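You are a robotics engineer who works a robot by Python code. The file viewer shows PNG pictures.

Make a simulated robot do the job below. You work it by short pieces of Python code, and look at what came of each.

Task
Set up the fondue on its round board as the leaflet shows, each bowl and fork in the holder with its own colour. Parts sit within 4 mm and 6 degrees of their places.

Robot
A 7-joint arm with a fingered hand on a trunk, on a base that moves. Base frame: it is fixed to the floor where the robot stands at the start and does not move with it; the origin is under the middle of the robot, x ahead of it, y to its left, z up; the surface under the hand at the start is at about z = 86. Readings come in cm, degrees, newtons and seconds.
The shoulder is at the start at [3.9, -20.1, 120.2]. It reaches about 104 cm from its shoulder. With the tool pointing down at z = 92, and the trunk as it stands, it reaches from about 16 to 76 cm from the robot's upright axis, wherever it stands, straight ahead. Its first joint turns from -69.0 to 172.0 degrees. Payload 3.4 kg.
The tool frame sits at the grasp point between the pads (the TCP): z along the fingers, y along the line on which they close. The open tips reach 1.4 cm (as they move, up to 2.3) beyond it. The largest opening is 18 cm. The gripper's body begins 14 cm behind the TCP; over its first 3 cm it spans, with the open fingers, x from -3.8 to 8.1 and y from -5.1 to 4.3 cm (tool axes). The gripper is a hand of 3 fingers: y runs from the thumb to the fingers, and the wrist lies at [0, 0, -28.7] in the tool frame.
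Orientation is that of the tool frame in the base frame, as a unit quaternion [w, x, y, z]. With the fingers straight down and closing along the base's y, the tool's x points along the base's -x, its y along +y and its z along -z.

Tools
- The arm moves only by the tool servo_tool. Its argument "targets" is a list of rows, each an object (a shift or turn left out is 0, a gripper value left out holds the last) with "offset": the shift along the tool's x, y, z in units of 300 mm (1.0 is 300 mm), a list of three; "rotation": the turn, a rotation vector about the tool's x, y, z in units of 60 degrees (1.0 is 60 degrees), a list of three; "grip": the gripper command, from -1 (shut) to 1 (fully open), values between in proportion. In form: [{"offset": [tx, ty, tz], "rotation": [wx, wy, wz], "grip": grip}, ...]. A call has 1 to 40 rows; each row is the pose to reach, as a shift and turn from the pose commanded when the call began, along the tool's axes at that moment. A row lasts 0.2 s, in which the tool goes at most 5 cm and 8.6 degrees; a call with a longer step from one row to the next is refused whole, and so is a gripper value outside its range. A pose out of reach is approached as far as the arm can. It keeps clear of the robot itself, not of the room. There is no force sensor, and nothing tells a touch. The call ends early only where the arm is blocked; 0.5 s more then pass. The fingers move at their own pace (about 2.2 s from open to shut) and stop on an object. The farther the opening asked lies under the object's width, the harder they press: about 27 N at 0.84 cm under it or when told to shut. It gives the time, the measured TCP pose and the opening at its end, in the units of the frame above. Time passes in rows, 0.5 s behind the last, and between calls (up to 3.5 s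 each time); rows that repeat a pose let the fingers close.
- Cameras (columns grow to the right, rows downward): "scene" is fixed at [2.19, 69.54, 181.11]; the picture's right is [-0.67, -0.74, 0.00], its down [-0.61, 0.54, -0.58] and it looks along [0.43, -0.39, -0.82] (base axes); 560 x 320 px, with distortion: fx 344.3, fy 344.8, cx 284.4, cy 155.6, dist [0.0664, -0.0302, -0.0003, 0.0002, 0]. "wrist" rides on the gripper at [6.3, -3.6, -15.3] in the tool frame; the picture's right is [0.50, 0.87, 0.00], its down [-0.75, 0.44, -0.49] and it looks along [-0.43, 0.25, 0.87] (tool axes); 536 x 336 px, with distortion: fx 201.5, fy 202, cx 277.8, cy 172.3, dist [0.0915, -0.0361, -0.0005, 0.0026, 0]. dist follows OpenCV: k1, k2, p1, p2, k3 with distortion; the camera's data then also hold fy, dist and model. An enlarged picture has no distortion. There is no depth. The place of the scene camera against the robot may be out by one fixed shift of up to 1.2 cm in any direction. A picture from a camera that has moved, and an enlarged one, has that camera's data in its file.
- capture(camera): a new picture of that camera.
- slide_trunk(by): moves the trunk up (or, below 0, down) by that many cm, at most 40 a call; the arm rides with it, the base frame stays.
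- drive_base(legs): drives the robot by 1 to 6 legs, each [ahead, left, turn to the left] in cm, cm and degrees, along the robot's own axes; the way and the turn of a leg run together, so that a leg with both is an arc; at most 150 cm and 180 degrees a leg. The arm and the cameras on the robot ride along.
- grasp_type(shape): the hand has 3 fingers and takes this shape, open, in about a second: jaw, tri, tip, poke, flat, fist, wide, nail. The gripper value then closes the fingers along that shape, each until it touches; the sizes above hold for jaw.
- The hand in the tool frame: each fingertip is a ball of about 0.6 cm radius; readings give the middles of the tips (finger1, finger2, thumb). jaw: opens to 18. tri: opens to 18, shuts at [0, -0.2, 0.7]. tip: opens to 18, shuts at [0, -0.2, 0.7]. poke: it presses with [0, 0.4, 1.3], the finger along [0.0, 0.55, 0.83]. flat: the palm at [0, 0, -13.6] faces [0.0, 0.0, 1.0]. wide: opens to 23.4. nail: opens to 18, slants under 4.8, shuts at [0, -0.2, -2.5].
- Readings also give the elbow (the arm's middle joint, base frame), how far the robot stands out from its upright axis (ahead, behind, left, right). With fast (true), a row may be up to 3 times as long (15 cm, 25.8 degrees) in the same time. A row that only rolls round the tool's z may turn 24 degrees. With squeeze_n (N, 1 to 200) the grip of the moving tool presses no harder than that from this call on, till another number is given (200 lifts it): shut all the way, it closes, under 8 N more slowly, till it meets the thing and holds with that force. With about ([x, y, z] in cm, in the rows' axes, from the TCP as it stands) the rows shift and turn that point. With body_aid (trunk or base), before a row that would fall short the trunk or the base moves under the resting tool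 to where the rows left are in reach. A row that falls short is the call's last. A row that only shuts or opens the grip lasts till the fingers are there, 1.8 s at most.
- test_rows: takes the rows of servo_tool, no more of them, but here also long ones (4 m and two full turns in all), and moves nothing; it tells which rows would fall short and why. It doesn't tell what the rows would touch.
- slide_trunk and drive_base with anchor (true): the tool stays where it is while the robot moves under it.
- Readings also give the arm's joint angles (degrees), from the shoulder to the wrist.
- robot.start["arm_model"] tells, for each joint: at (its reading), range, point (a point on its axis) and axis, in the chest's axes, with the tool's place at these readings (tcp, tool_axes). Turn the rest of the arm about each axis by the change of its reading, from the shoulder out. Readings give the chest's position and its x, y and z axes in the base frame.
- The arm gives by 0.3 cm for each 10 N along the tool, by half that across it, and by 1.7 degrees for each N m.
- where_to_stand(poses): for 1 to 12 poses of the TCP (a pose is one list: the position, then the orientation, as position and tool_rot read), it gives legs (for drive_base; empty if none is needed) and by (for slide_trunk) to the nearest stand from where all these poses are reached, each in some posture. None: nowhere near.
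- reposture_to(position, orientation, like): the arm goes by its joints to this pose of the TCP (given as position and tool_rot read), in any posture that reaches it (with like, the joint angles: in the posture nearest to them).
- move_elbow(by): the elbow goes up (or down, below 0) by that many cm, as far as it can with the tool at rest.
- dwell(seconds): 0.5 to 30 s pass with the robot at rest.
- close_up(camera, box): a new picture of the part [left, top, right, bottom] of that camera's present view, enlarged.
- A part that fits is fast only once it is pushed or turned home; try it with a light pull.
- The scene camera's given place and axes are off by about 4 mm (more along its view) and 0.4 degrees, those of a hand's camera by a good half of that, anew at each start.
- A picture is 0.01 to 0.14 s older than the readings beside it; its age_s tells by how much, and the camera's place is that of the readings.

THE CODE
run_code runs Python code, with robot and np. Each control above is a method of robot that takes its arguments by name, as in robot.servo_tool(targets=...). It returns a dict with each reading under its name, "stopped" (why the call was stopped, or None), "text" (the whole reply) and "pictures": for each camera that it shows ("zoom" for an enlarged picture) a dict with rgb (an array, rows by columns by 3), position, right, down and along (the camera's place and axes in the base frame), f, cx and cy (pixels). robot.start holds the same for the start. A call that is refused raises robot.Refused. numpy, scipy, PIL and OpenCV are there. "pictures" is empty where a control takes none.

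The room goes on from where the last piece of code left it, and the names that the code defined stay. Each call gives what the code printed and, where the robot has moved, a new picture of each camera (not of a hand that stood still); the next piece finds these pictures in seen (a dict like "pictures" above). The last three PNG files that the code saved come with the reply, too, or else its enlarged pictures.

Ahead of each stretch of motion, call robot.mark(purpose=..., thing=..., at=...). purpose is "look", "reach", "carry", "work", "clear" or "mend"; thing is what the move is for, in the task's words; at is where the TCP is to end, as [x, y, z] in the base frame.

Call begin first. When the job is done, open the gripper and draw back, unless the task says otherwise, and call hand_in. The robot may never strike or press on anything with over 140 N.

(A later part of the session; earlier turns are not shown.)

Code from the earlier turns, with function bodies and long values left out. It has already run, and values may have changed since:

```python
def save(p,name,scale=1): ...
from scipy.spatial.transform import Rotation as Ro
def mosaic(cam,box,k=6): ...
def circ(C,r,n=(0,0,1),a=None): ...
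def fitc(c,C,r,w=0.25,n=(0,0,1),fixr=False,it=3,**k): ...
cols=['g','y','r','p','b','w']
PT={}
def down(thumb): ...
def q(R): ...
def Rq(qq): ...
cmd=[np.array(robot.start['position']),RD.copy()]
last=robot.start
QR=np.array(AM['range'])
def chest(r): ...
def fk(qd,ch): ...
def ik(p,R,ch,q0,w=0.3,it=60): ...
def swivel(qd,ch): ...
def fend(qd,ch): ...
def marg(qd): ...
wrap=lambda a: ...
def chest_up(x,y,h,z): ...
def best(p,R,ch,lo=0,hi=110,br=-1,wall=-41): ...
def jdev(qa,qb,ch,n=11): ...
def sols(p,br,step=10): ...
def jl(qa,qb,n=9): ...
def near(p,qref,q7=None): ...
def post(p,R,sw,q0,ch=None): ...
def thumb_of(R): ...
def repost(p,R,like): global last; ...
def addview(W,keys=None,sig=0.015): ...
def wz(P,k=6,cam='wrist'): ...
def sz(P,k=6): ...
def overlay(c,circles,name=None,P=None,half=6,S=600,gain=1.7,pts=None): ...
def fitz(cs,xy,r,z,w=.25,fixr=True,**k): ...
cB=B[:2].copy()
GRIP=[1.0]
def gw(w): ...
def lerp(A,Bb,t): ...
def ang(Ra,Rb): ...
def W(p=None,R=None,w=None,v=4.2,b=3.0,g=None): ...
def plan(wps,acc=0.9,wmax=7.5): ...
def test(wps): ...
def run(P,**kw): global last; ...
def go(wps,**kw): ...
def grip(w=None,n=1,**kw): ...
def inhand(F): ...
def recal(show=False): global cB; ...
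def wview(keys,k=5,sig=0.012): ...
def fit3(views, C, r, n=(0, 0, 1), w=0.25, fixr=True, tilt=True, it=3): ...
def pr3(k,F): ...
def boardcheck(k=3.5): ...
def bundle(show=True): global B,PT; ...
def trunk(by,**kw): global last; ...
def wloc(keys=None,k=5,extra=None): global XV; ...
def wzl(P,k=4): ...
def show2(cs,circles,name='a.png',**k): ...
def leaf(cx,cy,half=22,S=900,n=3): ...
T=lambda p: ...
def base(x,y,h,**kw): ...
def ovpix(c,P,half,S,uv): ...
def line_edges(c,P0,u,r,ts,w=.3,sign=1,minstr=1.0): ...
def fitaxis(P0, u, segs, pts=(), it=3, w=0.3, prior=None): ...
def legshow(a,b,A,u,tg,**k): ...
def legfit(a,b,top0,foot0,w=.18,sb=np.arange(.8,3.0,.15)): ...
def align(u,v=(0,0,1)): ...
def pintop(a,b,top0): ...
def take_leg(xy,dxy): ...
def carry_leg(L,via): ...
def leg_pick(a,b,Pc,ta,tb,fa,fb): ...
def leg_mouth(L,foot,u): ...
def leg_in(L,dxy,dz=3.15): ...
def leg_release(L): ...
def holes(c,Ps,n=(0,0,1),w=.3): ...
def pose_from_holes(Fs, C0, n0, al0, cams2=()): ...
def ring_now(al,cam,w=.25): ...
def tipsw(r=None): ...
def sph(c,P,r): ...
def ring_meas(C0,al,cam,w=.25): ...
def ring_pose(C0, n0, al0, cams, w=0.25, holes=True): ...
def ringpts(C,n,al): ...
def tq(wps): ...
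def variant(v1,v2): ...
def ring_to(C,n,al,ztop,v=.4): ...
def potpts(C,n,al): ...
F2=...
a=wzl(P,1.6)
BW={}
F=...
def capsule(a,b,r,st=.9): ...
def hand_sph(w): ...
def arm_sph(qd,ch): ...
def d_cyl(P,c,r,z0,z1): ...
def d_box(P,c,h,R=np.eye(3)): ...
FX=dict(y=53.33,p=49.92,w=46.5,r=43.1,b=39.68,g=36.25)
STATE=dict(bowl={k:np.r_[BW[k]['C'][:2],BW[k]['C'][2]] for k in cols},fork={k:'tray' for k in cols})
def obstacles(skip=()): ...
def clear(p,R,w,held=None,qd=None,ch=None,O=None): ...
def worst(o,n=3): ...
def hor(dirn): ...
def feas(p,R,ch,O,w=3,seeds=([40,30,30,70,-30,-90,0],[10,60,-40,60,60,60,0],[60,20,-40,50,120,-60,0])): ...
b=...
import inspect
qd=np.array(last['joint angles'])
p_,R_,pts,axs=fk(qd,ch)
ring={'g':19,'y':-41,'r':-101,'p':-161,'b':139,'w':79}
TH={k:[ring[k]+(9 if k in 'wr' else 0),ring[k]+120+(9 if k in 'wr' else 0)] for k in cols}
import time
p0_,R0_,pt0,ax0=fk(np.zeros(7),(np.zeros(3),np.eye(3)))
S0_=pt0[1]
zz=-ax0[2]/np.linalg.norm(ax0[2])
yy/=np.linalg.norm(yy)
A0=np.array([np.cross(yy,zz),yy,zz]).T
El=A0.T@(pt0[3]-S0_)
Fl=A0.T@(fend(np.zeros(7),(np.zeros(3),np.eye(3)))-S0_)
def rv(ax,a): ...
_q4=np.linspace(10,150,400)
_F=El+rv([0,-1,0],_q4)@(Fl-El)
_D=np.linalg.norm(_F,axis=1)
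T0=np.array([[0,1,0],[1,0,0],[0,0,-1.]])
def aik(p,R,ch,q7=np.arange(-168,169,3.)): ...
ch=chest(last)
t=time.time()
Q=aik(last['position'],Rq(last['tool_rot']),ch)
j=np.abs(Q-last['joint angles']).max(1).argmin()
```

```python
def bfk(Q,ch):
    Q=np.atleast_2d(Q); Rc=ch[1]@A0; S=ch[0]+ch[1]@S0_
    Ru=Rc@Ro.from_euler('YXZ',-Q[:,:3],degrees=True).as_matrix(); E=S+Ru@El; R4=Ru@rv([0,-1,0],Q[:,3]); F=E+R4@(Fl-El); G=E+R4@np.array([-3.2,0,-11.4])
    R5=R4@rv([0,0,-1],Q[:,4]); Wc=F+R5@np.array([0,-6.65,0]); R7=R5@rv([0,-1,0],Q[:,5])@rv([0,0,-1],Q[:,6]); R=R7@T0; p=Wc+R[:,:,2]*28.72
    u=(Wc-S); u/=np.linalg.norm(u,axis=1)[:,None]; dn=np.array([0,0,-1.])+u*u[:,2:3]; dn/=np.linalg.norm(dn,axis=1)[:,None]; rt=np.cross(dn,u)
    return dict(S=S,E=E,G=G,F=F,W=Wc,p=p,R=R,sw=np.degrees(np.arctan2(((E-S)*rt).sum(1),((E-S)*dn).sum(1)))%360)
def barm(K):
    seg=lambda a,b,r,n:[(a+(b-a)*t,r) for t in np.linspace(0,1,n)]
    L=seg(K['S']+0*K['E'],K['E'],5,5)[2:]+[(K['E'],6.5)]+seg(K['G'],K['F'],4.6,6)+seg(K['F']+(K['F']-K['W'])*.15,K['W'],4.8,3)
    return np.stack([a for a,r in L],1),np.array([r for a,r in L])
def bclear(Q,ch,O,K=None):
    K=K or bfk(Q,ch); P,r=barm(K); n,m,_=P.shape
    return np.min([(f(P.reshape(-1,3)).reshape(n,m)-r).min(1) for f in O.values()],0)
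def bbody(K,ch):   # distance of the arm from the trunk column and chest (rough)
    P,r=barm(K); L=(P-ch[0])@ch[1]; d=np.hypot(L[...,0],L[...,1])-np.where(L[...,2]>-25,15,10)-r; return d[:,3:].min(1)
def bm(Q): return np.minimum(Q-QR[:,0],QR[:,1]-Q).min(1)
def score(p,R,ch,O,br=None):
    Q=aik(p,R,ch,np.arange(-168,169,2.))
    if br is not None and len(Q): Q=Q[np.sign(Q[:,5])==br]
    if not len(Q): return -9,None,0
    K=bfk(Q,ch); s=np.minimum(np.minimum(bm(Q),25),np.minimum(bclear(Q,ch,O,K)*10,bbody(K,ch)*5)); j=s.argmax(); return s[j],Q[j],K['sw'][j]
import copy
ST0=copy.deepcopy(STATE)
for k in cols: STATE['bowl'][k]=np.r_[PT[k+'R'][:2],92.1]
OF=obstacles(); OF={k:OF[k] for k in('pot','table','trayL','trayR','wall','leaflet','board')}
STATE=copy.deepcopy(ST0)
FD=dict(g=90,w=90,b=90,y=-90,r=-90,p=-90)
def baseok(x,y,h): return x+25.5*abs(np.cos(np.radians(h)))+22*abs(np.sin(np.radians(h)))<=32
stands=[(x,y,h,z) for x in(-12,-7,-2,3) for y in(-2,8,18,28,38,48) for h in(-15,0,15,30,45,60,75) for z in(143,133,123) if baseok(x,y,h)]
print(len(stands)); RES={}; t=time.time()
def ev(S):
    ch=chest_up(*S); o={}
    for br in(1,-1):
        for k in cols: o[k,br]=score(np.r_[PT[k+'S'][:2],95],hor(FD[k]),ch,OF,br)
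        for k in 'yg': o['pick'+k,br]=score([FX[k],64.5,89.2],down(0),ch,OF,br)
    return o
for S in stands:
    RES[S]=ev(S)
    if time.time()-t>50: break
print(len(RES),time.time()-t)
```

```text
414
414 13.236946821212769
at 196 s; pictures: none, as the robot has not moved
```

```python
for k in cols:
    for br in(1,-1):
        L=sorted(RES,key=lambda S:-min(RES[S][k,br][0],RES[S]['picky',br][0],RES[S]['pickg',br][0]))[:4]
        print(k,br)
        for S in L:
            s,qq,sw=RES[S][k,br]; print('    ',S,'%.0f'%s,'pick %.0f %.0f'%(RES[S]['picky',br][0],RES[S]['pickg',br][0]),None if qq is None else np.round(qq).astype(int),'sw%.0f'%sw)
print('groups')
for G in('gwb','yrp','yp','gw'):
    for br in (1,-1):
        L=sorted(RES,key=lambda S:-min(RES[S][k,br][0] for k in G))[:5]
        for S in L: print(G,br,S,['%.0f/%.0f'%(RES[S][k,br][0],RES[S][k,br][2]) for k in G],'pick %.0f %.0f'%(RES[S]['picky',br][0],RES[S]['pickg',br][0]))
```

```text
g 1
     (-12, 28, 75, 133) 25 pick 25 25 [ 57  20 100  48  25  89  18] sw269
     (-12, 38, 45, 123) 25 pick 25 25 [ 81   3 119  45 -15  89  26] sw230
     (-12, 38, 60, 133) 25 pick 25 25 [48  9 75 54 45 89  8] sw297
     (-12, 38, 75, 133) 25 pick 25 25 [32 17 76 68 62 89 -2] sw322
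g -1
     (-12, 48, 75, 133) 10 pick 25 10 [  61   79 -134   75   80 -105 -102] sw156
     (-7, 48, 75, 143) 9 pick 25 12 [  23   69  -96   66   76 -106  -98] sw151
     (-2, 48, 75, 143) 9 pick 25 8 [  29   72 -105   78   81 -106  -88] sw155
     (3, 38, 75, 143) 8 pick 25 14 [  54   63 -129   83   95 -107  -80] sw155
y 1
     (3, 8, 75, 143) 13 pick 25 25 [142 112 121  64  65 102  94] sw185
     (-2, 8, 60, 123) 10 pick 19 25 [133  73 126  92  72 104  96] sw189
     (3, 8, 75, 123) 10 pick 25 25 [  31  106 -137   99   63  105   88] sw191
     (-2, 8, 75, 123) 8 pick 25 25 [  36  104 -139   90   66  105   96] sw188
y -1
     (-2, 18, 45, 123) 18 pick 25 25 [ -47   95  -11   60 -139  -91  -44] sw155
     (-2, 8, 60, 123) 18 pick 25 25 [  12  100  -84   71 -124  -90  -56] sw167
     (-2, 18, 45, 133) 18 pick 25 25 [  32   76  -90   42 -143  -95  -44] sw157
     (3, 8, 75, 123) 18 pick 25 25 [-46  16  82  97 137 -84  10] sw59
r 1
     (-2, 8, 60, 123) 15 pick 19 25 [  34  108 -132   99   49   98   90] sw179
     (-2, 18, 45, 123) 9 pick 22 25 [-16 102 -82  86  48 106  96] sw180
     (-2, 8, 75, 143) 9 pick 25 25 [-56  55 -40  58  50 106  94] sw180
     (3, 8, 75, 143) 9 pick 25 25 [122 122 135  68  52 106  84] sw192
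r -1
     (-2, 8, 60, 123) 18 pick 25 25 [  48  110 -127   82 -133  -96  -66] sw174
     (-2, 18, 45, 123) 18 pick 25 25 [-43  38  65  84 144 -96   4] sw67
     (-7, 18, 45, 123) 18 pick 25 25 [-38  45  61  74 144 -97   2] sw68
     (-2, 18, 45, 133) 17 pick 25 25 [-39  41  51  69 144 -98 -12] sw78
p 1
     (-2, 18, 45, 123) 18 pick 22 25 [  18  108 -118  112   36   91   80] sw181
     (-2, 8, 60, 123) 18 pick 19 25 [   8  105 -122  124   46   96   62] sw200
     (-2, 18, 45, 133) 18 pick 20 25 [-18  92 -87 100  43  95  74] sw190
     (3, 8, 75, 143) 17 pick 25 25 [122 121 126  92  49  98  60] sw211
p -1
     (-7, 18, 45, 123) 18 pick 25 25 [  14  106  -95   92 -137  -93  -74] sw178
     (-2, 18, 45, 123) 18 pick 25 25 [  27  108 -109   99 -141  -90  -78] sw179
     (-2, 8, 60, 123) 18 pick 25 25 [-47  -4  78 123 136 -91  12] sw60
     (-2, 18, 45, 133) 18 pick 25 25 [-45  15  60 100 135 -96  -4] sw68
b 1
     (-12, 48, 75, 133) 21 pick 25 25 [ 54  -2 126 118  35  33  16] sw282
     (-12, 38, 75, 123) 21 pick 25 25 [ 82   1 126 123  -5  40  40] sw248
     (-12, 48, 60, 123) 20 pick 25 25 [ 83  -3 127 120 -19  36  52] sw246
     (-12, 48, 75, 143) 20 pick 25 25 [ 43  -3 126 101  39  45  24] sw289
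b -1
     (3, 28, 75, 143) 17 pick 25 25 [  57   47 -130  108  115  -98  -44] sw134
     (-7, 38, 75, 143) 15 pick 25 21 [  51   63 -132  108  100  -98  -54] sw157
     (-2, 28, 75, 143) 15 pick 25 25 [  59   51 -132  105  113 -100  -50] sw141
     (3, 38, 75, 143) 19 pick 25 14 [  43   57 -124  115  102  -96  -40] sw143
w 1
     (-12, 28, 75, 143) 25 pick 25 25 [ 57   6 115  56  19  90  34] sw253
     (-12, 38, 75, 143) 25 pick 25 25 [ 52   3 113  72  26  76  28] sw268
     (-12, 38, 75, 133) 25 pick 25 25 [ 68   2 118  88  12  66  28] sw256
     (-12, 38, 75, 123) 25 pick 25 25 [ 82   2 117 100  -1  61  28] sw249
w -1
     (-12, 48, 75, 123) 15 pick 25 14 [-51 117 -24 117 102 -99 -78] sw169
     (-7, 48, 75, 123) 15 pick 18 10 [-51 117 -23 125 104 -99 -70] sw166
     (-2, 38, 75, 143) 10 pick 25 17 [  61   56 -135   94  107 -105  -66] sw150
     (-12, 38, 75, 143) 9 pick 25 25 [  61   56 -137   78  102 -106  -82] sw158
groups
gwb 1 (-12, 48, 75, 133) ['25/344', '25/276', '21/282'] pick 25 25
gwb 1 (-12, 38, 75, 123) ['25/316', '25/249', '21/248'] pick 25 25
gwb 1 (-12, 48, 60, 123) ['25/316', '22/238', '20/246'] pick 25 25
gwb 1 (-12, 48, 75, 143) ['25/338', '25/286', '20/289'] pick 25 25
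gwb 1 (-12, 48, 75, 123) ['25/311', '25/269', '20/257'] pick 25 21
gwb -1 (3, 38, 75, 143) ['8/155', '9/143', '19/143'] pick 25 14
gwb -1 (-7, 28, 75, 143) ['6/173', '6/156', '11/144'] pick 25 25
gwb -1 (3, 48, 75, 143) ['5/149', '12/152', '11/161'] pick 19 6
gwb -1 (-2, 48, 75, 143) ['9/155', '10/161', '5/154'] pick 25 8
gwb -1 (-2, 28, 75, 143) ['4/157', '7/151', '15/141'] pick 25 25
yrp 1 (3, -2, 75, 143) ['18/184', '17/193', '18/207'] pick -9 -9
yrp 1 (-2, -2, 60, 123) ['13/184', '18/179', '10/172'] pick -9 -9
yrp 1 (-2, -2, 75, 143) ['10/192', '16/187', '18/201'] pick -9 -9
yrp 1 (-2, 8, 60, 123) ['10/189', '15/179', '18/200'] pick 19 25
yrp 1 (3, 8, 75, 143) ['13/185', '9/192', '17/211'] pick 25 25
yrp -1 (-12, 8, 45, 123) ['18/149', '18/160', '18/186'] pick -9 -9
yrp -1 (-12, -2, 45, 123) ['18/141', '18/142', '18/168'] pick -9 -9
yrp -1 (-12, -2, 60, 123) ['18/143', '18/173', '18/178'] pick -9 -9
yrp -1 (-7, 8, 60, 123) ['18/158', '18/169', '18/187'] pick -9 25
yrp -1 (-7, 8, 45, 133) ['18/158', '18/163', '18/169'] pick -9 -9
yp 1 (3, -2, 75, 143) ['18/184', '18/207'] pick -9 -9
yp 1 (3, -2, 75, 133) ['17/188', '18/216'] pick -9 21
yp 1 (-2, -2, 75, 133) ['15/186', '16/212'] pick -9 18
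yp 1 (3, 8, 75, 143) ['13/185', '17/211'] pick 25 25
yp 1 (-2, -2, 75, 123) ['14/189', '13/214'] pick -9 21
yp -1 (-7, 18, 30, 123) ['18/150', '18/176'] pick -9 13
yp -1 (-12, 8, 45, 123) ['18/149', '18/186'] pick -9 -9
yp -1 (-2, 18, 45, 123) ['18/155', '18/179'] pick 25 25
yp -1 (-7, 8, 60, 123) ['18/158', '18/187'] pick -9 25
yp -1 (-12, 8, 60, 123) ['18/160', '18/185'] pick -9 25
gw 1 (-12, 38, 75, 133) ['25/322', '25/256'] pick 25 25
gw 1 (-12, 38, 75, 123) ['25/316', '25/249'] pick 25 25
gw 1 (-12, 48, 75, 143) ['25/338', '25/286'] pick 25 25
gw 1 (-12, 48, 75, 133) ['25/344', '25/276'] pick 25 25
gw 1 (-12, 48, 75, 123) ['25/311', '25/269'] pick 25 21
gw -1 (-2, 48, 75, 123) ['13/180', '12/164'] pick 16 2
gw -1 (-2, 48, 75, 143) ['9/155', '10/161'] pick 25 8
gw -1 (3, 38, 75, 143) ['8/155', '9/143'] pick 25 14
gw -1 (-7, 48, 75, 123) ['7/184', '15/166'] pick 18 10
gw -1 (3, 48, 75, 123) ['18/176', '6/163'] pick 14 -9
at 196 s; pictures: none, as the robot has not moved
```

```python
aa=np.radians(np.arange(0,360,15))
HB=np.vstack([np.c_[r*np.cos(aa),r*np.sin(aa),z+0*aa,.1+0*aa] for r,z in((2.85,-.85),(2.8,.8),(2.6,2.2),(2.35,2.9))])
GWs=np.linspace(0,18,181); GGs=np.array([gw(w) for w in GWs])
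def wof(g): return float(np.interp(g,GGs,GWs))
def chk(wps,held=None,skip=(),w=None,arm=True,start=None,q0=None,ch=None,ret=False,quiet=False):
    sv=[cmd[0].copy(),cmd[1].copy(),GRIP[0]]
    if start: cmd[0]=np.array(start[0],float); cmd[1]=start[1]; GRIP[0]=gw(start[2])
    try: P=plan(wps)
    finally: cmd[0],cmd[1],GRIP[0]=sv
    O=obstacles(skip); ch=ch or chest(last); qd=np.array(last['joint angles'] if q0 is None else q0,float); res={}; bad=0; mm=99
    for i,(p,R,g) in enumerate(P):
        if arm: qd,ok=ik(p,R,ch,qd); bad+=not ok; mm=min(mm,marg(qd))
        o=clear(p,R,w or wof(g),held,qd if arm else None,ch,O)
        for k,v in o.items():
            if k not in res or v[0]<res[k][0]: res[k]=(v[0],v[1]+'@%d'%i)
    if not quiet: print(len(P),'rows;',worst(res,6),'| ik fails',bad,'margin %.0f'%mm,'q',np.round(qd).astype(int))
    return (qd,res) if ret else qd
Cw=BW['w']['C']
for th in range(196,222,4):
    print(th,worst(clear(np.r_[PT['wR'][:2],91.2],down(th),6.6,None,O=obstacles(('board','wbowl'))),3),'|',worst(clear(np.r_[PT['wR'][:2],93.],down(th),6.6,None,O=obstacles(('board','wbowl'))),2),'|',worst(clear(np.r_[PT['wR'][:2],95.],down(th),6.6,None,O=obstacles(('board','wbowl'))),2))
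wp=[W([50.96,11.29,110.3],b=1.2,v=2.5),W([68,17,110.3],down(195),w=8.2,b=5),W([Cw[0],Cw[1],100],down(205),w=7.6),W([Cw[0],Cw[1],93.5])]
q1=chk(wp,start=(cmd[0],cmd[1],10.6)); test(wp)
```

```text
196 handles/prox 0.7, wS/pad 1.2, pot/palm 2.4 | handles/prox 0.4, wS/pad 1.6 | handles/prox 0.5, pot/prox 2.5
200 handles/prox 0.4, wS/pad 1.6, pot/palm 2.5 | handles/prox 0.1, wS/pad 1.9 | handles/prox 0.2, pot/prox 2.7
204 handles/prox 0.1, wS/pad 1.9, pot/prox 2.3 | handles/prox -0.3, wS/pad 2.2 | handles/prox -0.2, pot/prox 2.3
208 handles/prox -0.1, pot/prox 1.8, wS/pad 2.2 | handles/prox -0.6, pot/prox 1.8 | handles/prox -0.4, pot/prox 1.8
212 handles/prox -0.4, pot/prox 1.4, stand/mid 1.8 | handles/prox -0.9, pot/prox 1.4 | handles/prox -0.6, pot/prox 1.4
216 handles/prox -0.6, pot/prox 0.9, stand/mid 1.4 | handles/prox -1.1, pot/prox 0.9 | handles/prox -0.6, pot/prox 0.9
220 handles/prox -0.9, pot/prox 0.5, stand/mid 1.0 | handles/prox -1.1, pot/prox 0.5 | handles/prox -0.9, pot/prox 0.5
17 rows; pot/pad@0 0.2, collar/dist@0 0.5, handles/dist@0 1.6, wbowl/dist@16 2.2, leaflet/mid@16 3.5, board/pad@16 4.3 | ik fails 4 margin 0 q [-66 136  13  77 118 -32  43]
17 rows: every row is in reach
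at 196 s; pictures: scene, wrist
```

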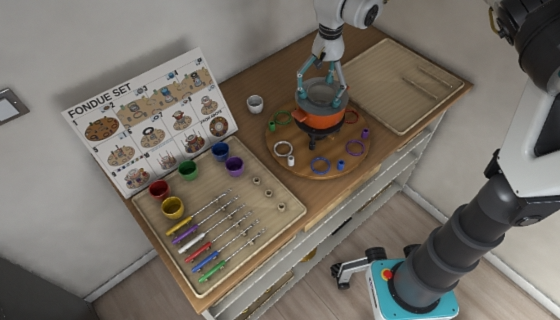

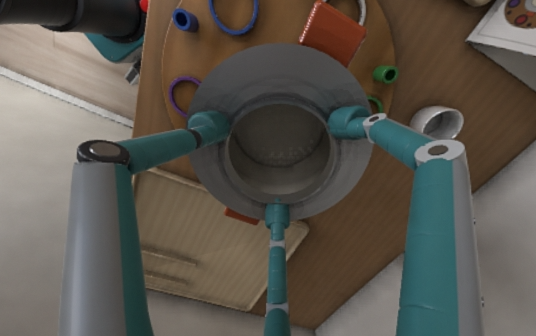

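```python
O_=obstacles(['board']+[k+'bowl' for k in cols])
for k in cols:
    print(k)
    for d in range(-24,13,4):
        th=ring[k]+120+d
        print('  ',d,th,worst(clear(np.r_[PT[k+'R'][:2],91.2],down(th),6.6,None,O=O_),3),'|',worst(clear(np.r_[PT[k+'R'][:2],92.5],down(th),5.8,None,O=O_),2))
```

```text
g
   -24 115 gS/pad -0.5, pot/prox 0.2, stand/mid 0.8 | pot/prox 0.3, gS/pad 0.3
   -20 119 gS/pad -0.2, pot/prox 0.6, stand/mid 1.1 | gS/pad 0.5, pot/prox 0.7
   -16 123 gS/pad 0.1, pot/prox 1.0, stand/mid 1.5 | gS/pad 0.7, pot/prox 1.1
   -12 127 gS/pad 0.5, pot/prox 1.5, stand/mid 1.9 | gS/pad 0.9, pot/prox 1.5
   -8 131 gS/pad 0.8, pot/prox 1.9, stand/mid 2.4 | gS/pad 1.1, pot/prox 2.0
   -4 135 gS/pad 1.2, pot/palm 2.4, stand/pad 2.7 | gS/pad 1.4, pot/prox 2.4
   0 139 gS/pad 1.5, pot/palm 2.5, stand/pad 3.1 | gS/pad 1.7, pot/prox 2.9
   4 143 gS/pad 1.8, pot/palm 2.4, stand/pad 2.7 | gS/pad 2.0, pot/prox 2.4
   8 147 pot/prox 1.9, gS/pad 2.2, stand/mid 2.4 | pot/prox 2.0, gS/pad 2.3
   12 151 pot/prox 1.5, stand/mid 1.9, gS/pad 2.5 | pot/prox 1.5, stand/mid 2.1
y
   -24 55 yS/pad -0.5, pot/prox 0.2, stand/mid 0.8 | pot/prox 0.3, yS/pad 0.3
   -20 59 yS/pad -0.2, pot/prox 0.6, stand/mid 1.1 | yS/pad 0.5, pot/prox 0.7
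   -16 63 yS/pad 0.1, pot/prox 1.0, stand/mid 1.5 | yS/pad 0.7, pot/prox 1.1
   -12 67 yS/pad 0.5, pot/prox 1.5, stand/mid 1.9 | yS/pad 0.9, pot/prox 1.5
   -8 71 yS/pad 0.8, pot/prox 1.9, stand/mid 2.4 | yS/pad 1.1, pot/prox 2.0
   -4 75 yS/pad 1.2, pot/palm 2.4, stand/pad 2.7 | yS/pad 1.4, handles/prox 2.3
   0 79 yS/pad 1.5, pot/palm 2.5, handles/prox 2.9 | yS/pad 1.7, handles/prox 2.4
   4 83 yS/pad 1.8, pot/palm 2.4, stand/pad 2.7 | yS/pad 2.0, pot/prox 2.4
   8 87 pot/prox 1.9, yS/pad 2.2, stand/mid 2.4 | pot/prox 2.0, yS/pad 2.3
   12 91 pot/prox 1.5, stand/mid 1.9, yS/pad 2.5 | pot/prox 1.5, stand/mid 2.1
r
   -24 -5 rS/pad -0.5, pot/prox 0.2, handles/palm 0.5 | pot/prox 0.3, rS/pad 0.3
   -20 -1 rS/pad -0.2, handles/palm 0.5, pot/prox 0.6 | rS/pad 0.5, pot/prox 0.7
   -16 3 rS/pad 0.1, handles/palm 0.6, pot/prox 1.0 | rS/pad 0.7, pot/prox 1.1
   -12 7 rS/pad 0.5, handles/palm 0.7, pot/prox 1.5 | rS/pad 0.9, handles/prox 1.2
   -8 11 rS/pad 0.8, handles/palm 0.8, pot/prox 1.9 | handles/prox 0.9, rS/pad 1.1
   -4 15 handles/prox 0.7, rS/pad 1.2, pot/palm 2.4 | handles/prox 0.6, rS/pad 1.4
   0 19 handles/prox 0.5, rS/pad 1.5, pot/palm 2.5 | handles/prox 0.2, rS/pad 1.7
   4 23 handles/prox 0.2, rS/pad 1.8, pot/palm 2.4 | handles/prox -0.1, rS/pad 2.0
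   8 27 handles/prox -0.1, pot/prox 1.9, rS/pad 2.2 | handles/prox -0.4, pot/prox 2.0
   12 31 handles/prox -0.3, pot/prox 1.5, stand/mid 1.9 | handles/prox -0.6, pot/prox 1.5
p
   -24 -65 pS/pad -0.5, pot/prox 0.2, stand/mid 0.8 | pot/prox 0.3, pS/pad 0.3
   -20 -61 pS/pad -0.2, pot/prox 0.6, stand/mid 1.1 | pS/pad 0.5, pot/prox 0.7
   -16 -57 pS/pad 0.1, pot/prox 1.0, stand/mid 1.5 | pS/pad 0.7, pot/prox 1.1
   -12 -53 pS/pad 0.5, pot/prox 1.5, stand/mid 1.9 | pS/pad 0.9, pot/prox 1.5
   -8 -49 pS/pad 0.8, pot/prox 1.9, stand/mid 2.4 | pS/pad 1.1, pot/prox 2.0
   -4 -45 pS/pad 1.2, pot/palm 2.4, stand/pad 2.7 | pS/pad 1.4, pot/prox 2.4
   0 -41 pS/pad 1.5, pot/palm 2.5, stand/pad 3.1 | pS/pad 1.7, pot/prox 2.9
   4 -37 pS/pad 1.8, pot/palm 2.4, stand/pad 2.7 | pS/pad 2.0, pot/prox 2.4
   8 -33 pot/prox 1.9, pS/pad 2.2, stand/mid 2.4 | pot/prox 2.0, pS/pad 2.3
   12 -29 pot/prox 1.5, stand/mid 1.9, pS/pad 2.5 | pot/prox 1.5, stand/mid 2.1
b
   -24 235 bS/pad -0.5, pot/prox 0.2, stand/mid 0.8 | pot/prox 0.3, bS/pad 0.3
   -20 239 bS/pad -0.2, pot/prox 0.6, stand/mid 1.1 | bS/pad 0.5, pot/prox 0.7
   -16 243 bS/pad 0.1, pot/prox 1.0, stand/mid 1.5 | bS/pad 0.7, pot/prox 1.1
   -12 247 bS/pad 0.5, pot/prox 1.5, stand/mid 1.9 | bS/pad 0.9, pot/prox 1.5
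   -8 251 bS/pad 0.8, pot/prox 1.9, stand/mid 2.4 | bS/pad 1.1, pot/prox 2.0
   -4 255 bS/pad 1.2, pot/palm 2.4, stand/pad 2.7 | bS/pad 1.4, handles/prox 2.3
   0 259 bS/pad 1.5, pot/palm 2.5, handles/prox 2.9 | bS/pad 1.7, handles/prox 2.4
   4 263 bS/pad 1.8, pot/palm 2.4, stand/pad 2.7 | bS/pad 2.0, pot/prox 2.4
   8 267 pot/prox 1.9, bS/pad 2.2, stand/mid 2.4 | pot/prox 2.0, bS/pad 2.3
   12 271 pot/prox 1.5, stand/mid 1.9, bS/pad 2.5 | pot/prox 1.5, stand/mid 2.1
w
   -24 175 wS/pad -0.5, pot/prox 0.2, handles/palm 0.5 | pot/prox 0.3, wS/pad 0.3
   -20 179 wS/pad -0.2, handles/palm 0.5, pot/prox 0.6 | wS/pad 0.5, pot/prox 0.7
   -16 183 wS/pad 0.1, handles/palm 0.6, pot/prox 1.0 | wS/pad 0.7, pot/prox 1.1
   -12 187 wS/pad 0.5, handles/palm 0.7, pot/prox 1.5 | wS/pad 0.9, handles/prox 1.2
   -8 191 wS/pad 0.8, handles/palm 0.8, pot/prox 1.9 | handles/prox 0.9, wS/pad 1.1
   -4 195 handles/prox 0.7, wS/pad 1.2, pot/palm 2.4 | handles/prox 0.6, wS/pad 1.4
   0 199 handles/prox 0.5, wS/pad 1.5, pot/palm 2.5 | handles/prox 0.2, wS/pad 1.7
   4 203 handles/prox 0.2, wS/pad 1.8, pot/palm 2.4 | handles/prox -0.1, wS/pad 2.0
   8 207 handles/prox -0.1, pot/prox 1.9, wS/pad 2.2 | handles/prox -0.4, pot/prox 2.0
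   12 211 handles/prox -0.3, pot/prox 1.5, stand/mid 1.9 | handles/prox -0.6, pot/prox 1.5
at 196 s; pictures: none, as the robot has not moved
```

```python
TH={k:(ring[k]+120+(-9 if k in 'wr' else 0)) for k in cols}
robot.mark(purpose='clear',thing='splash guard',at=[51,11.3,110.3])
grip(10.6)
robot.mark(purpose='reach',thing='white bowl',at=[float(Cw[0]),float(Cw[1]),89.55])
wp=[W([50.96,11.29,110.3],b=1.2,v=2.5),W([68,17,110.3],down(186),w=8.2,b=5),W([Cw[0],Cw[1],100],down(190),w=7.6),W([Cw[0],Cw[1],93.0])]
assert 'every row' in tq(wp)
go(wp)
a=wz(Cw,4); F=fitc(a,Cw,2.6,0.4,sign=1); print(F['C'],F['r'],F['rms'],F['n'])
b=sz(Cw,6); F2=fit3([(a,dict(sign=1)),(b,dict(sign=1))],F['C'],2.6,tilt=False); print(F2['C'],F2['rms'],F2['n'])
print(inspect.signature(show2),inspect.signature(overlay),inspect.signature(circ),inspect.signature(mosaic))
save(a['rgb'],'a.png')
```

```text
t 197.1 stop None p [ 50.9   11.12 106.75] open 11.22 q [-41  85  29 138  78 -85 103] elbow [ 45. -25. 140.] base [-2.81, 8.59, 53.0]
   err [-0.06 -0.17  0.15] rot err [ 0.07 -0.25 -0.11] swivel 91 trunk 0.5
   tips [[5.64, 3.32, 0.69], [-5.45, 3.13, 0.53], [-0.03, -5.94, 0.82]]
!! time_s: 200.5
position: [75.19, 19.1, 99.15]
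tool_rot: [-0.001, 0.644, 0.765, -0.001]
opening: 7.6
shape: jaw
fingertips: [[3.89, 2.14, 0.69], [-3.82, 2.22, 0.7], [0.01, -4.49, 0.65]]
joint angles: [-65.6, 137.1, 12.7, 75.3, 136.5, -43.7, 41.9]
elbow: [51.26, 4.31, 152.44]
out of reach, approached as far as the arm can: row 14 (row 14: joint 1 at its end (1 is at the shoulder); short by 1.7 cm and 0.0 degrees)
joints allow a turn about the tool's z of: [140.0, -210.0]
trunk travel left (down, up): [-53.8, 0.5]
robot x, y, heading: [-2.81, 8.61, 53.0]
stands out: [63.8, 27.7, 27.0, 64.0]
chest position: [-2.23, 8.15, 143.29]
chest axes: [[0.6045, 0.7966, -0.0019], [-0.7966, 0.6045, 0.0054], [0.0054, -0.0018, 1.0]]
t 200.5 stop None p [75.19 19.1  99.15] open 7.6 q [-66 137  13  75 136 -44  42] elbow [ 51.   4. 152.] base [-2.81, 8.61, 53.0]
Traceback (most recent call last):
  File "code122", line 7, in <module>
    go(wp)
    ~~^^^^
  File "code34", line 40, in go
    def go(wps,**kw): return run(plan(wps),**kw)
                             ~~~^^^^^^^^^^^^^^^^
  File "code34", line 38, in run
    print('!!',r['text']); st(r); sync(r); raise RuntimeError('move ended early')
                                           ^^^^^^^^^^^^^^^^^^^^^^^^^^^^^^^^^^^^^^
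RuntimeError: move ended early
at 201 s; pictures: scene, wrist
```

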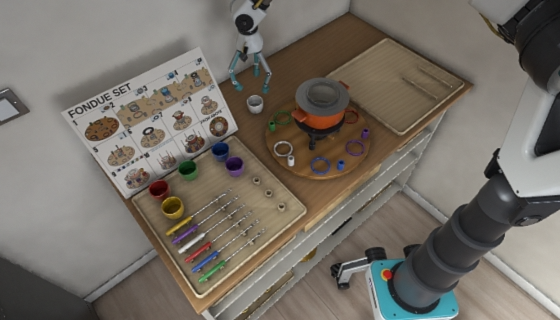

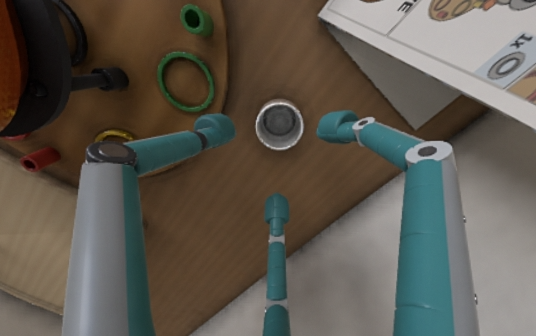

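```python
ch=chest(last); Q=aik(cmd[0],cmd[1],ch,np.arange(-168,169,1.)); K=bfk(Q,ch)
sel=np.where(Q[:,5]<0)[0]; sel=sel[np.argsort(K['sw'][sel])]
for j in sel[::3]: print('%.0f'%K['sw'][j],np.round(Q[j]).astype(int),K['E'][j].round(0))
print(swivel(np.array(last['joint angles']),ch))
```

```text
1 [  39   24   12   67   11 -111   22] [ 42.   7. 118.]
6 [  38   27    8   68   16 -111   25] [ 43.   6. 118.]
11 [  37   29    5   69   21 -110   28] [ 43.   4. 119.]
16 [  36   32    1   70   26 -109   31] [ 44.   3. 119.]
22 [  36   35   -3   71   31 -108   34] [ 45.   1. 119.]
28 [  35   38   -7   72   36 -107   37] [ 45.  -0. 120.]
34 [  35   41  -11   73   42 -105   40] [ 46.  -2. 121.]
41 [  36   45  -17   74   47 -103   43] [ 47.  -3. 122.]
49 [  37   49  -23   75   53 -100   46] [ 48.  -5. 124.]
58 [ 39  53 -32  75  60 -96  49] [ 49.  -6. 126.]
69 [ 45  58 -44  76  67 -90  52] [ 50.  -8. 129.]
86 [ 60  64 -70  77  79 -81  55] [ 52.  -8. 134.]
120 [  97   61 -126   77  101  -62   55] [ 53.  -5. 144.]
134 [ 107   55 -144   76  113  -55   52] [ 53.  -2. 148.]
227 [  98   11  141   56 -133  -55   -6] [ 45.  21. 146.]
236 [  95    9  133   55 -123  -60   -9] [ 44.  23. 144.]
248 [  89    5  119   53 -108  -67  -12] [ 42.  24. 141.]
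281 [ 72   2  84  53 -72 -85 -12] [ 40.  24. 132.]
295 [ 65   3  69  55 -57 -92  -9] [ 40.  23. 128.]
305 [ 60   5  59  56 -47 -97  -6] [ 40.  21. 126.]
313 [  56    6   51   57  -38 -101   -3] [ 40.  20. 124.]
320 [  53    8   44   58  -31 -103    0] [ 40.  18. 123.]
327 [  50   10   39   60  -24 -105    3] [ 40.  17. 121.]
332 [  48   12   34   61  -18 -107    6] [ 40.  15. 120.]
338 [  46   14   29   62  -12 -108    9] [ 40.  14. 120.]
343 [  44   17   25   63   -7 -109   12] [ 41.  12. 119.]
349 [  43   19   21   64   -1 -110   15] [ 41.  11. 119.]
354 [  41   21   17   65    4 -111   18] [ 42.   9. 118.]
359 [  40   23   13   67    9 -111   21] [ 42.   8. 118.]
159.5107077490486
at 201 s; pictures: none, as the robot has not moved
```

```python
a=wz(Cw,4); F=fitc(a,Cw,2.6,0.4,sign=1); print(F['C'],F['r'],F['rms'],F['n'])
b=sz(Cw,6); F2=fit3([(a,dict(sign=1)),(b,dict(sign=1))],F['C'],2.6,tilt=False); print(F2['C'],F2['rms'],F2['n'], 'in hand',inhand(F2))
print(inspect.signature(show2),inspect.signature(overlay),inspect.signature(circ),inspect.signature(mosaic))
save(a['rgb'],'a.png')
def pol(k,r,z): return np.r_[cB+r*np.array([np.cos(np.radians(ring[k])),np.sin(np.radians(ring[k]))]),z]
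ch2=(chest(last)[0]+[0,0,-9.6],chest(last)[1])
wp=[W([Cw[0],Cw[1],95.3],b=2,v=3),W([62,28.5,95.5],b=5),W(pol('w',16.5,95),b=1.5,v=3),W(pol('w',13.8,93.2),v=2,b=1),W(pol('w',13.8,91.2),v=1)]
q1=chk(wp,held=HB,skip=('wbowl',),start=([75.2,19.1,89.55],cmd[1],5.8),ch=ch2)
Cp=BW['p']['C']
wp2=[W(pol('w',14,94.5),b=1),W(pol('w',20,96)),W([Cp[0],Cp[1],96],down(180),w=7.4),W(Cp+[0,0,-.9])]
q2=chk(wp2,skip=('wbowl',),start=(pol('w',13.8,91.2),cmd[1],6.8),ch=ch2,q0=q1)
print(bfk(q1,ch2)['sw'],bfk(q2,ch2)['sw'])
```

```text
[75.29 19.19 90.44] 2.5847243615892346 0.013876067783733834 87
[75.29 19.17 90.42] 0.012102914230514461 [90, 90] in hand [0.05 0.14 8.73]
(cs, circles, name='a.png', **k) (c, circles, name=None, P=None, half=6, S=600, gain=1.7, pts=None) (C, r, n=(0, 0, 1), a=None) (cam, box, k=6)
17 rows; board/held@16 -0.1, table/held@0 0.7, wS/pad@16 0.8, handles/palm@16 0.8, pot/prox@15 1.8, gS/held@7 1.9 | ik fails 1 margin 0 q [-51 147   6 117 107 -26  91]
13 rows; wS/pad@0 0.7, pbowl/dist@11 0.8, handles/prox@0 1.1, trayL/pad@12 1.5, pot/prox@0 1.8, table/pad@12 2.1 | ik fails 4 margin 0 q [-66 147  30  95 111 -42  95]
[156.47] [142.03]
at 201 s; pictures: a.png
```

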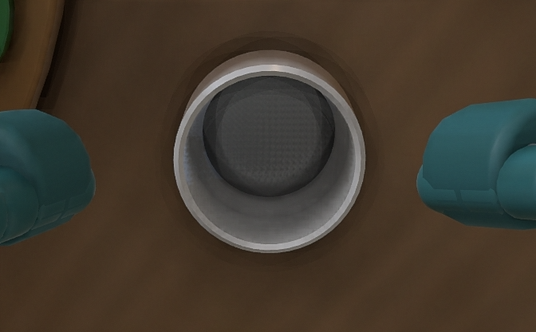

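```python
ch=chest(last); qn=np.array(last['joint angles']); O=obstacles()
def jpath(qa,qb,ch,O,w=7.6,held=None,n=25,show=True):
    res={}; Ps=[]
    for t in np.linspace(0,1,n):
        s=qa+(qb-qa)*t; p,R,_,_=fk(s,ch); Ps.append(p)
        for k,v in clear(p,R,w,held,s,ch,O).items():
            if k not in res or v[0]<res[k][0]: res[k]=(v[0],v[1]+'@%.2f'%t)
    Ps=np.array(Ps); d=Ps[-1]-Ps[0]; tt=np.clip((Ps-Ps[0])@d/max(d@d,1e-6),0,1); dev=np.linalg.norm(Ps-Ps[0]-tt[:,None]*d,axis=1).max()
    if show: print('dev %.1f zmin %.1f mid'%(dev,Ps[:,2].min()),Ps[n//2].round(0),worst(res,3))
    return dev,Ps,res
for tgt in([75.2,19.1,99],[75.2,19.1,105]):
    Q=aik(tgt,cmd[1],ch,np.arange(-168,169,3.)); K=bfk(Q,ch)
    for j in np.where((Q[:,5]<0)&(K['sw']<140))[0][::2]:
        print(tgt,'%.0f'%K['sw'][j],np.round(Q[j]).astype(int),end=' '); jpath(qn,Q[j],ch,O)
```

```text
[75.2, 19.1, 99] 126 [ 102   59 -134   77  106  -59   54] dev 39.4 zmin 86.6 mid [ 74. -18.  96.] table/pad@0.75 -2.6, board/pad@0.75 -1.7, trayR/pad@0.67 -0.9
[75.2, 19.1, 99] 9 [  37   28    6   69   19 -110   27] dev 34.8 zmin 94.9 mid [ 85. -14. 106.] back/pad@0.33 3.3, leaflet/pad@1.00 4.4, wbowl/pad@0.92 4.7
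[75.2, 19.1, 99] 20 [  36   34   -2   71   29 -109   33] dev 33.4 zmin 95.0 mid [ 84. -13. 105.] leaflet/pad@1.00 4.4, wbowl/pad@0.92 4.5, back/pad@0.29 4.7
[75.2, 19.1, 99] 32 [  35   40  -10   72   40 -106   39] dev 32.4 zmin 95.2 mid [ 83. -12. 105.] leaflet/pad@1.00 4.4, wbowl/pad@0.92 4.5, yS/pad@0.88 4.9
[75.2, 19.1, 99] 46 [  36   47  -21   74   51 -100   45] dev 31.7 zmin 95.4 mid [ 81. -12. 105.] leaflet/pad@1.00 4.4, wbowl/pad@0.92 4.5, yS/pad@0.88 4.7
[75.2, 19.1, 99] 65 [ 43  56 -40  76  65 -92  51] dev 32.2 zmin 95.5 mid [ 81. -12. 105.] leaflet/pad@1.00 4.4, yS/pad@0.88 4.4, wbowl/pad@0.92 4.4
[75.2, 19.1, 105] 126 [ 113   59 -141   80  109  -63   54] dev 38.2 zmin 89.2 mid [ 72. -16.  96.] trayR/pad@0.62 -0.9, table/pad@0.71 -0.3, board/dist@0.79 0.0
[75.2, 19.1, 105] 23 [  39   37   -3   75   34 -115   36] dev 31.1 zmin 99.5 mid [ 82. -11. 107.] leaflet/pad@0.00 4.8, back/pad@0.29 5.9, wbowl/pad@0.00 7.8
[75.2, 19.1, 105] 34 [  39   43  -11   77   44 -111   42] dev 30.1 zmin 99.5 mid [ 81. -10. 107.] leaflet/pad@0.00 4.8, back/pad@0.29 6.9, wbowl/pad@0.00 7.8
[75.2, 19.1, 105] 49 [  40   51  -23   78   56 -106   48] dev 29.5 zmin 99.5 mid [ 80. -10. 107.] leaflet/pad@0.00 4.8, back/pad@0.29 7.3, wbowl/pad@0.00 7.8
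[75.2, 19.1, 105] 70 [ 51  61 -47  80  71 -94  54] dev 30.5 zmin 99.5 mid [ 80. -11. 107.] leaflet/pad@0.00 4.8, back/pad@0.29 6.9, wbowl/pad@0.00 7.8
at 201 s; pictures: none, as the robot has not moved
```

```python
wp=[W([50.96,11.29,110.3],b=1.2,v=2.5),W([68,17,110.3],down(186),w=8.2,b=5),W([Cw[0],Cw[1],100],down(190),w=7.6),W([Cw[0],Cw[1],99.2])]
print(chk(wp,start=([50.96,11.29,106.6],down(175),10.6),q0=[-41,85,29,138,78,-85,103]), last['joint angles'])
PK=dict(w=190,p=-60,b=250,g=139,r=0,y=100)
def sc2(p,R,ch,lo=30,hi=110):
    Q=aik(p,R,ch,np.arange(-168,169,2.))
    if not len(Q): return -9,None,0
    K=bfk(Q,ch); ok=(Q[:,5]<0)&(K['sw']>lo)&(K['sw']<hi)&(Q[:,3]>25)
    if not ok.any(): return -9,None,0
    s=np.where(ok,np.minimum(np.minimum(bm(Q),30),bbody(K,ch)*5),-9); j=s.argmax(); return s[j],Q[j],K['sw'][j]
RB={}
for S in [(x,y,h,z) for x in(-14,-10,-6,-2,2) for y in(24,30,36,42,48) for h in(15,30,45,55,65,75) for z in(143,135,127) if baseok(x,y,h)]:
    ch=chest_up(*S); RB[S]=[sc2(P,down(180),ch) for k in 'wpbgry' for P in (BW[k]['C']+[0,0,-.9],np.r_[PT[k+'R'][:2],91.2])]
for h in(15,30,45,55,65,75):
    for S in sorted([S for S in RB if S[2]==h],key=lambda S:-min(r[0] for r in RB[S]))[:3]: print(S,[int(r[0]) for r in RB[S]])
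```

```text
15 rows; pot/pad@0 0.2, collar/dist@0 0.5, handles/dist@0 1.6, leaflet/pad@14 4.3, wbowl/dist@14 7.6, gS/pad@14 9.3 | ik fails 2 margin 0 q [-66 146   3  71 155 -40  31]
[-66.   145.59   2.51  70.65 154.57 -39.71  31.28] [-65.6, 137.1, 12.7, 75.3, 136.5, -43.7, 41.9]
(-2, 48, 15, 143) [24, 30, 30, 21, 30, 16, 30, 30, 23, 30, 30, 30]
(-2, 48, 15, 135) [30, 29, 30, 13, 30, 8, 30, 30, 30, 30, 30, 30]
(-2, 42, 15, 135) [30, 29, 30, 9, 30, 7, 30, 30, 14, 30, 28, 30]
(-6, 48, 30, 143) [29, 30, 30, 21, 30, 16, 30, 30, 30, 28, 30, 30]
(-2, 48, 30, 143) [30, 28, 30, 17, 30, 11, 30, 30, 30, 24, 30, 30]
(-10, 48, 30, 127) [26, 30, 25, 16, 23, 10, 30, 21, 30, 22, 24, 28]
(-10, 42, 45, 143) [30, 30, 30, 18, 30, 15, 30, 30, 30, 22, 30, 30]
(-6, 48, 45, 143) [30, 26, 30, 17, 30, 13, 30, 30, 30, 20, 30, 28]
(-6, 42, 45, 143) [30, 28, 30, 15, 30, 10, 30, 30, 30, 21, 30, 28]
(-10, 48, 55, 143) [30, 22, 30, 17, 30, 16, 30, 28, 30, 19, 30, 26]
(-10, 42, 55, 143) [30, 25, 30, 16, 30, 14, 30, 30, 30, 20, 30, 26]
(-6, 48, 55, 143) [30, 21, 30, 16, 30, 12, 30, 25, 30, 19, 30, 23]
(-14, 36, 65, 143) [28, 23, 30, 16, 30, 16, 30, 28, 30, 18, 30, 25]
(-10, 48, 65, 143) [30, 19, 26, 16, 30, 16, 30, 23, 30, 19, 30, 24]
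(-10, 42, 65, 143) [30, 21, 30, 15, 30, 14, 30, 24, 30, 18, 30, 23]
(-10, 48, 75, 143) [30, 18, 22, 16, 25, 16, 30, 21, 30, 18, 30, 22]
(-14, 36, 75, 143) [30, 19, 29, 16, 30, 15, 30, 23, 30, 17, 30, 22]
(-10, 42, 75, 143) [30, 18, 23, 16, 28, 15, 30, 21, 30, 18, 30, 20]
at 201 s; pictures: none, as the robot has not moved
```

```python
def simdrive(S,p,R,q0,n=20,z=None):
    x0,y0,h0=last['robot x, y, heading']; z0=chest(last)[0][2]; qd=np.array(q0,float); bad=0
    for t in np.linspace(0,1,n)[1:]:
        ch=chest_up(x0+(S[0]-x0)*t,y0+(S[1]-y0)*t,h0+(S[2]-h0)*t,z0); qd,ok=ik(np.array(p),R,ch,qd); bad+=not ok
    return qd,ch,bad
for S in [(-7,42,50),(-8,42,55),(-8,40,60),(-8,42,65),(-6,36,60)]:
    qd,ch,bad=simdrive(S,cmd[0],cmd[1],qn); print(S,np.round(qd).astype(int),'sw %.0f'%bfk(qd,ch)['sw'][0],'bad',bad,[int(sc2(P,down(180),ch)[0]) for k in 'wpbgry' for P in (BW[k]['C']+[0,0,-.9],np.r_[PT[k+'R'][:2],91.2])])
    Q=aik(cmd[0],cmd[1],ch,np.arange(-168,169,3.)); K=bfk(Q,ch)
    for j in np.where((Q[:,5]<0)&(K['sw']<100)&(K['sw']>40)&(Q[:,1]<90))[0][::2]:
        print('      %.0f'%K['sw'][j],np.round(Q[j]).astype(int),end=' '); jpath(qd,Q[j],ch,O)
```

```text
(-7, 42, 50) [-56 115  -3  65 141 -48   7] sw 162 bad 1 [30, 26, 30, 16, 30, 11, 30, 30, 30, 19, 30, 26]
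      43 [  11   57   16   67   49 -100   12] dev 6.5 zmin 99.1 mid [ 75.  13. 101.] leaflet/pad@1.00 4.4, wbowl/pad@0.96 7.4, pot/prox@0.75 8.9
      62 [  4  65   7  69  63 -92  18] dev 5.9 zmin 99.1 mid [ 74.  14. 101.] leaflet/pad@1.00 4.4, wbowl/pad@0.92 7.3, pot/mid@0.62 8.0
(-8, 42, 55) [-45 108 -11  65 136 -50   8] sw 158 bad 1 [30, 23, 30, 17, 30, 12, 30, 27, 30, 20, 30, 25]
      47 [ -1  60  25  66  52 -98  12] dev 1.2 zmin 99.1 mid [ 76.  20. 100.] leaflet/pad@0.54 3.7, wbowl/pad@0.21 7.2, gS/pad@0.12 9.1
      70 [-12  69  19  68  69 -88  18] dev 1.5 zmin 98.8 mid [74. 20. 99.] leaflet/pad@0.67 3.8, wbowl/pad@0.38 6.6, gS/pad@0.33 8.4
(-8, 40, 60) [-33 108 -28  67 141 -47   7] sw 163 bad 1 [30, 22, 30, 16, 30, 11, 30, 25, 30, 19, 30, 23]
      43 [  -8   57   37   69   49 -100   12] dev 8.6 zmin 97.0 mid [75. 28. 98.] leaflet/pad@0.79 0.1, wbowl/pad@0.25 4.5, gS/pad@0.21 6.4
      63 [-21  63  35  71  63 -92  18] dev 8.6 zmin 96.2 mid [73. 27. 96.] leaflet/pad@0.83 0.7, wbowl/pad@0.33 3.7, gS/pad@0.29 5.4
(-8, 42, 65) [-16 106 -50  66 148 -46   0] sw 168 bad 0 [30, 20, 30, 16, 30, 12, 30, 23, 30, 18, 30, 21]
      44 [ -21   55   51   69   50 -100    9] dev 18.6 zmin 94.0 mid [73. 37. 95.] leaflet/mid@0.58 -1.1, wbowl/pad@0.12 3.4, bbowl/pad@0.38 3.5
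      64 [-35  60  50  71  64 -92  15] dev 17.9 zmin 92.7 mid [71. 35. 93.] leaflet/pad@0.46 -1.4, bbowl/pad@0.42 1.7, wbowl/pad@0.17 2.6
(-6, 36, 60) [-33 112 -29  76 141 -42  13] sw 164 bad 1 [30, 23, 30, 11, 30, 7, 30, 25, 30, 18, 30, 22]
      43 [  -8   54   36   77   48 -103   18] dev 9.7 zmin 96.7 mid [74. 29. 98.] leaflet/pad@0.83 0.2, wbowl/pad@0.25 4.1, gS/pad@0.21 5.8
      60 [-20  60  34  79  61 -95  24] dev 9.7 zmin 96.0 mid [72. 28. 96.] leaflet/pad@0.83 0.9, wbowl/pad@0.29 3.4, gS/pad@0.29 4.9
      88 [-45  73  37  80  79 -80  30] dev 10.3 zmin 94.6 mid [71. 27. 95.] leaflet/pad@0.83 1.4, wbowl/pad@0.38 2.1, gS/pad@0.38 3.6
at 201 s; pictures: none, as the robot has not moved
```

```python
robot.mark(purpose='reach',thing='white bowl',at=[75.29,19.18,89.55])
r=base(-8,42,54,anchor=True); print(r['stopped'],r['text'][:900])
ch=chest(last); qn=np.array(last['joint angles']); O=obstacles()
for tgt in ([75.29,19.18,99],[75.29,19.18,96]):
    Q=aik(tgt,down(190),ch,np.arange(-168,169,2.)); K=bfk(Q,ch)
    for j in np.where((Q[:,5]<0)&(K['sw']<100)&(K['sw']>30)&(Q[:,1]<90))[0][::2]:
        print(tgt[2],'      %.0f'%K['sw'][j],np.round(Q[j]).astype(int),end=' '); jpath(qn,Q[j],ch,O)
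```

```text
t 207.7 stop None p [75.35 18.5  99.01] open 7.6 q [-40 108 -13  69 131 -49  12] elbow [ 45.  17. 150.] base [-8.16, 41.4, 54.1]
   swivel 153
None time_s: 207.7
position: [75.35, 18.5, 99.01]
tool_rot: [-0.001, 0.645, 0.764, -0.001]
opening: 7.6
shape: jaw
fingertips: [[3.89, 2.14, 0.69], [-3.82, 2.22, 0.7], [0.01, -4.49, 0.65]]
joint angles: [-39.7, 107.8, -12.8, 68.9, 130.8, -49.4, 12.3]
elbow: [45.03, 16.94, 150.03]
trunk travel left (down, up): [-53.9, 0.4]
robot x, y, heading: [-8.16, 41.4, 54.1]
stands out: [40.4, 27.3, 27.0, 88.8]
chest position: [-7.07, 40.94, 143.17]
chest axes: [[0.5906, 0.807, -0.0009], [-0.807, 0.5905, 0.0069], [0.0061, -0.0034, 1.0]]
99       33 [   9   54   27   66   41 -103    8] dev 3.0 zmin 99.0 mid [ 77.  19. 101.] leaflet/pad@0.46 3.7, wbowl/dist@1.00 7.4, gS/pad@1.00 9.2
99       43 [   4   58   24   68   49 -100   12] dev 1.8 zmin 99.0 mid [ 76.  20. 100.] leaflet/pad@0.54 3.8, wbowl/dist@1.00 7.4, gS/pad@1.00 9.2
99       56 [ -2  63  20  69  58 -95  16] dev 0.8 zmin 99.0 mid [75. 20. 99.] leaflet/pad@0.62 3.8, wbowl/pad@0.29 7.2, gS/pad@0.21 9.1
99       72 [-10  70  15  70  70 -87  20] dev 1.1 zmin 98.9 mid [75. 20. 99.] leaflet/pad@0.71 3.9, wbowl/pad@0.42 6.9, gS/pad@0.38 8.6
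96       31 [  10   52   27   63   38 -100    6] dev 3.5 zmin 96.0 mid [ 78.  18. 100.] leaflet/mid@1.00 3.8, wbowl/dist@1.00 4.4, board/pad@1.00 6.6
96       41 [  5  56  23  64  46 -97  10] dev 2.2 zmin 96.0 mid [77. 19. 99.] leaflet/mid@1.00 3.8, wbowl/dist@1.00 4.4, board/pad@1.00 6.6
96       53 [  0  60  18  66  55 -93  14] dev 1.1 zmin 96.0 mid [76. 19. 98.] leaflet/mid@1.00 3.8, wbowl/dist@1.00 4.4, board/pad@1.00 6.6
96       68 [ -5  67  12  67  66 -87  18] dev 0.4 zmin 96.0 mid [75. 19. 98.] leaflet/mid@1.00 3.8, wbowl/dist@1.00 4.5, board/pad@1.00 6.6
at 208 s; pictures: scene, wrist
```

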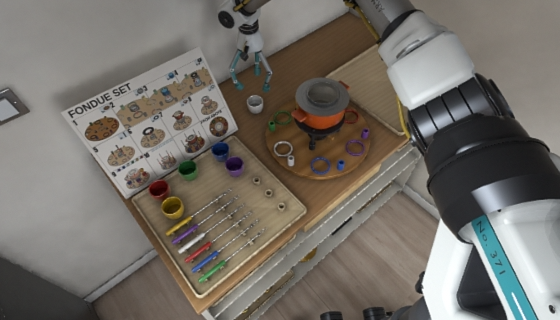

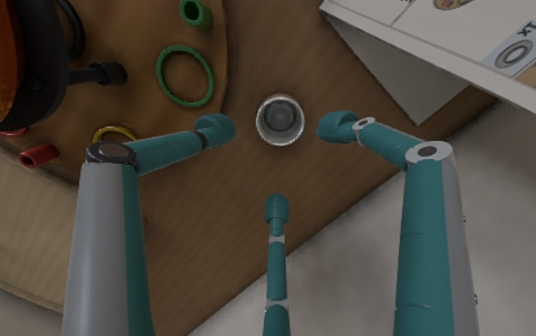

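```python
Q=aik([75.29,19.18,96],down(190),ch,np.arange(-168,169,1.)); K=bfk(Q,ch); ok=(Q[:,5]<0)&(Q[:,1]<90); j=np.where(ok)[0][np.abs(K['sw'][ok]-58).argmin()]
jpath(qn,Q[j],ch,O)
repost([75.29,19.18,96],down(190),Q[j])
a=wz(Cw,4); F=fitc(a,Cw,2.6,0.4,sign=1); print(F['C'],F['r'],F['rms'],F['n'])
b=sz(Cw,6); F2=fit3([(a,dict(sign=1)),(b,dict(sign=1))],F['C'],2.6,tilt=False); print(F2['C'],F2['rms'],F2['n'], 'in hand',inhand(F2))
wp=[W(Cw+[0,0,-.9],v=2)]; q1=chk(wp,skip=('wbowl',))
wp=[W([Cw[0],Cw[1],95.3],b=2,v=3),W([62,28.5,95.5],b=5),W(pol('w',16.5,95),b=1.5,v=3),W(pol('w',13.8,93.2),v=2,b=1),W(pol('w',13.8,91.2),v=1)]
q1=chk(wp,held=HB,skip=('wbowl',),start=(Cw+[0,0,-.9],cmd[1],5.8),q0=q1)
```

```text
dev 0.9 zmin 96.0 mid [76. 19. 98.] leaflet/mid@1.00 3.8, wbowl/dist@1.00 4.4, board/pad@1.00 6.6
t 211.0 stop None p [75.27 19.15 96.  ] open 7.61 q [ -2  61  19  68  57 -92  16] elbow [ 39.  13. 125.] base [-8.15, 41.38, 54.1]
   swivel 55 trunk [-53.9, 0.4]
[75.34 19.1  90.44] 2.6102619088227454 0.011037830592475328 84
[75.37 19.1  90.32] 0.016890664778962616 [90, 89] in hand [-0.06  0.08  5.68]
5 rows; board/pad@4 1.4, table/pad@4 1.5, leaflet/prox@4 3.0, gS/mid@4 5.7, collar/fore@4 8.6, pot/fore@4 9.6 | ik fails 0 margin 24 q [  4  58  10  58  55 -84  12]
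17 rows; board/held@16 -0.1, table/held@0 0.7, handles/palm@16 0.8, wS/pad@16 0.8, pot/prox@15 1.8, gS/held@7 1.9 | ik fails 0 margin 11 q [-30  38  33 115  46 -99  36]
at 211 s; pictures: scene, wrist, 776_zoom.png, 777_zoom.png
```

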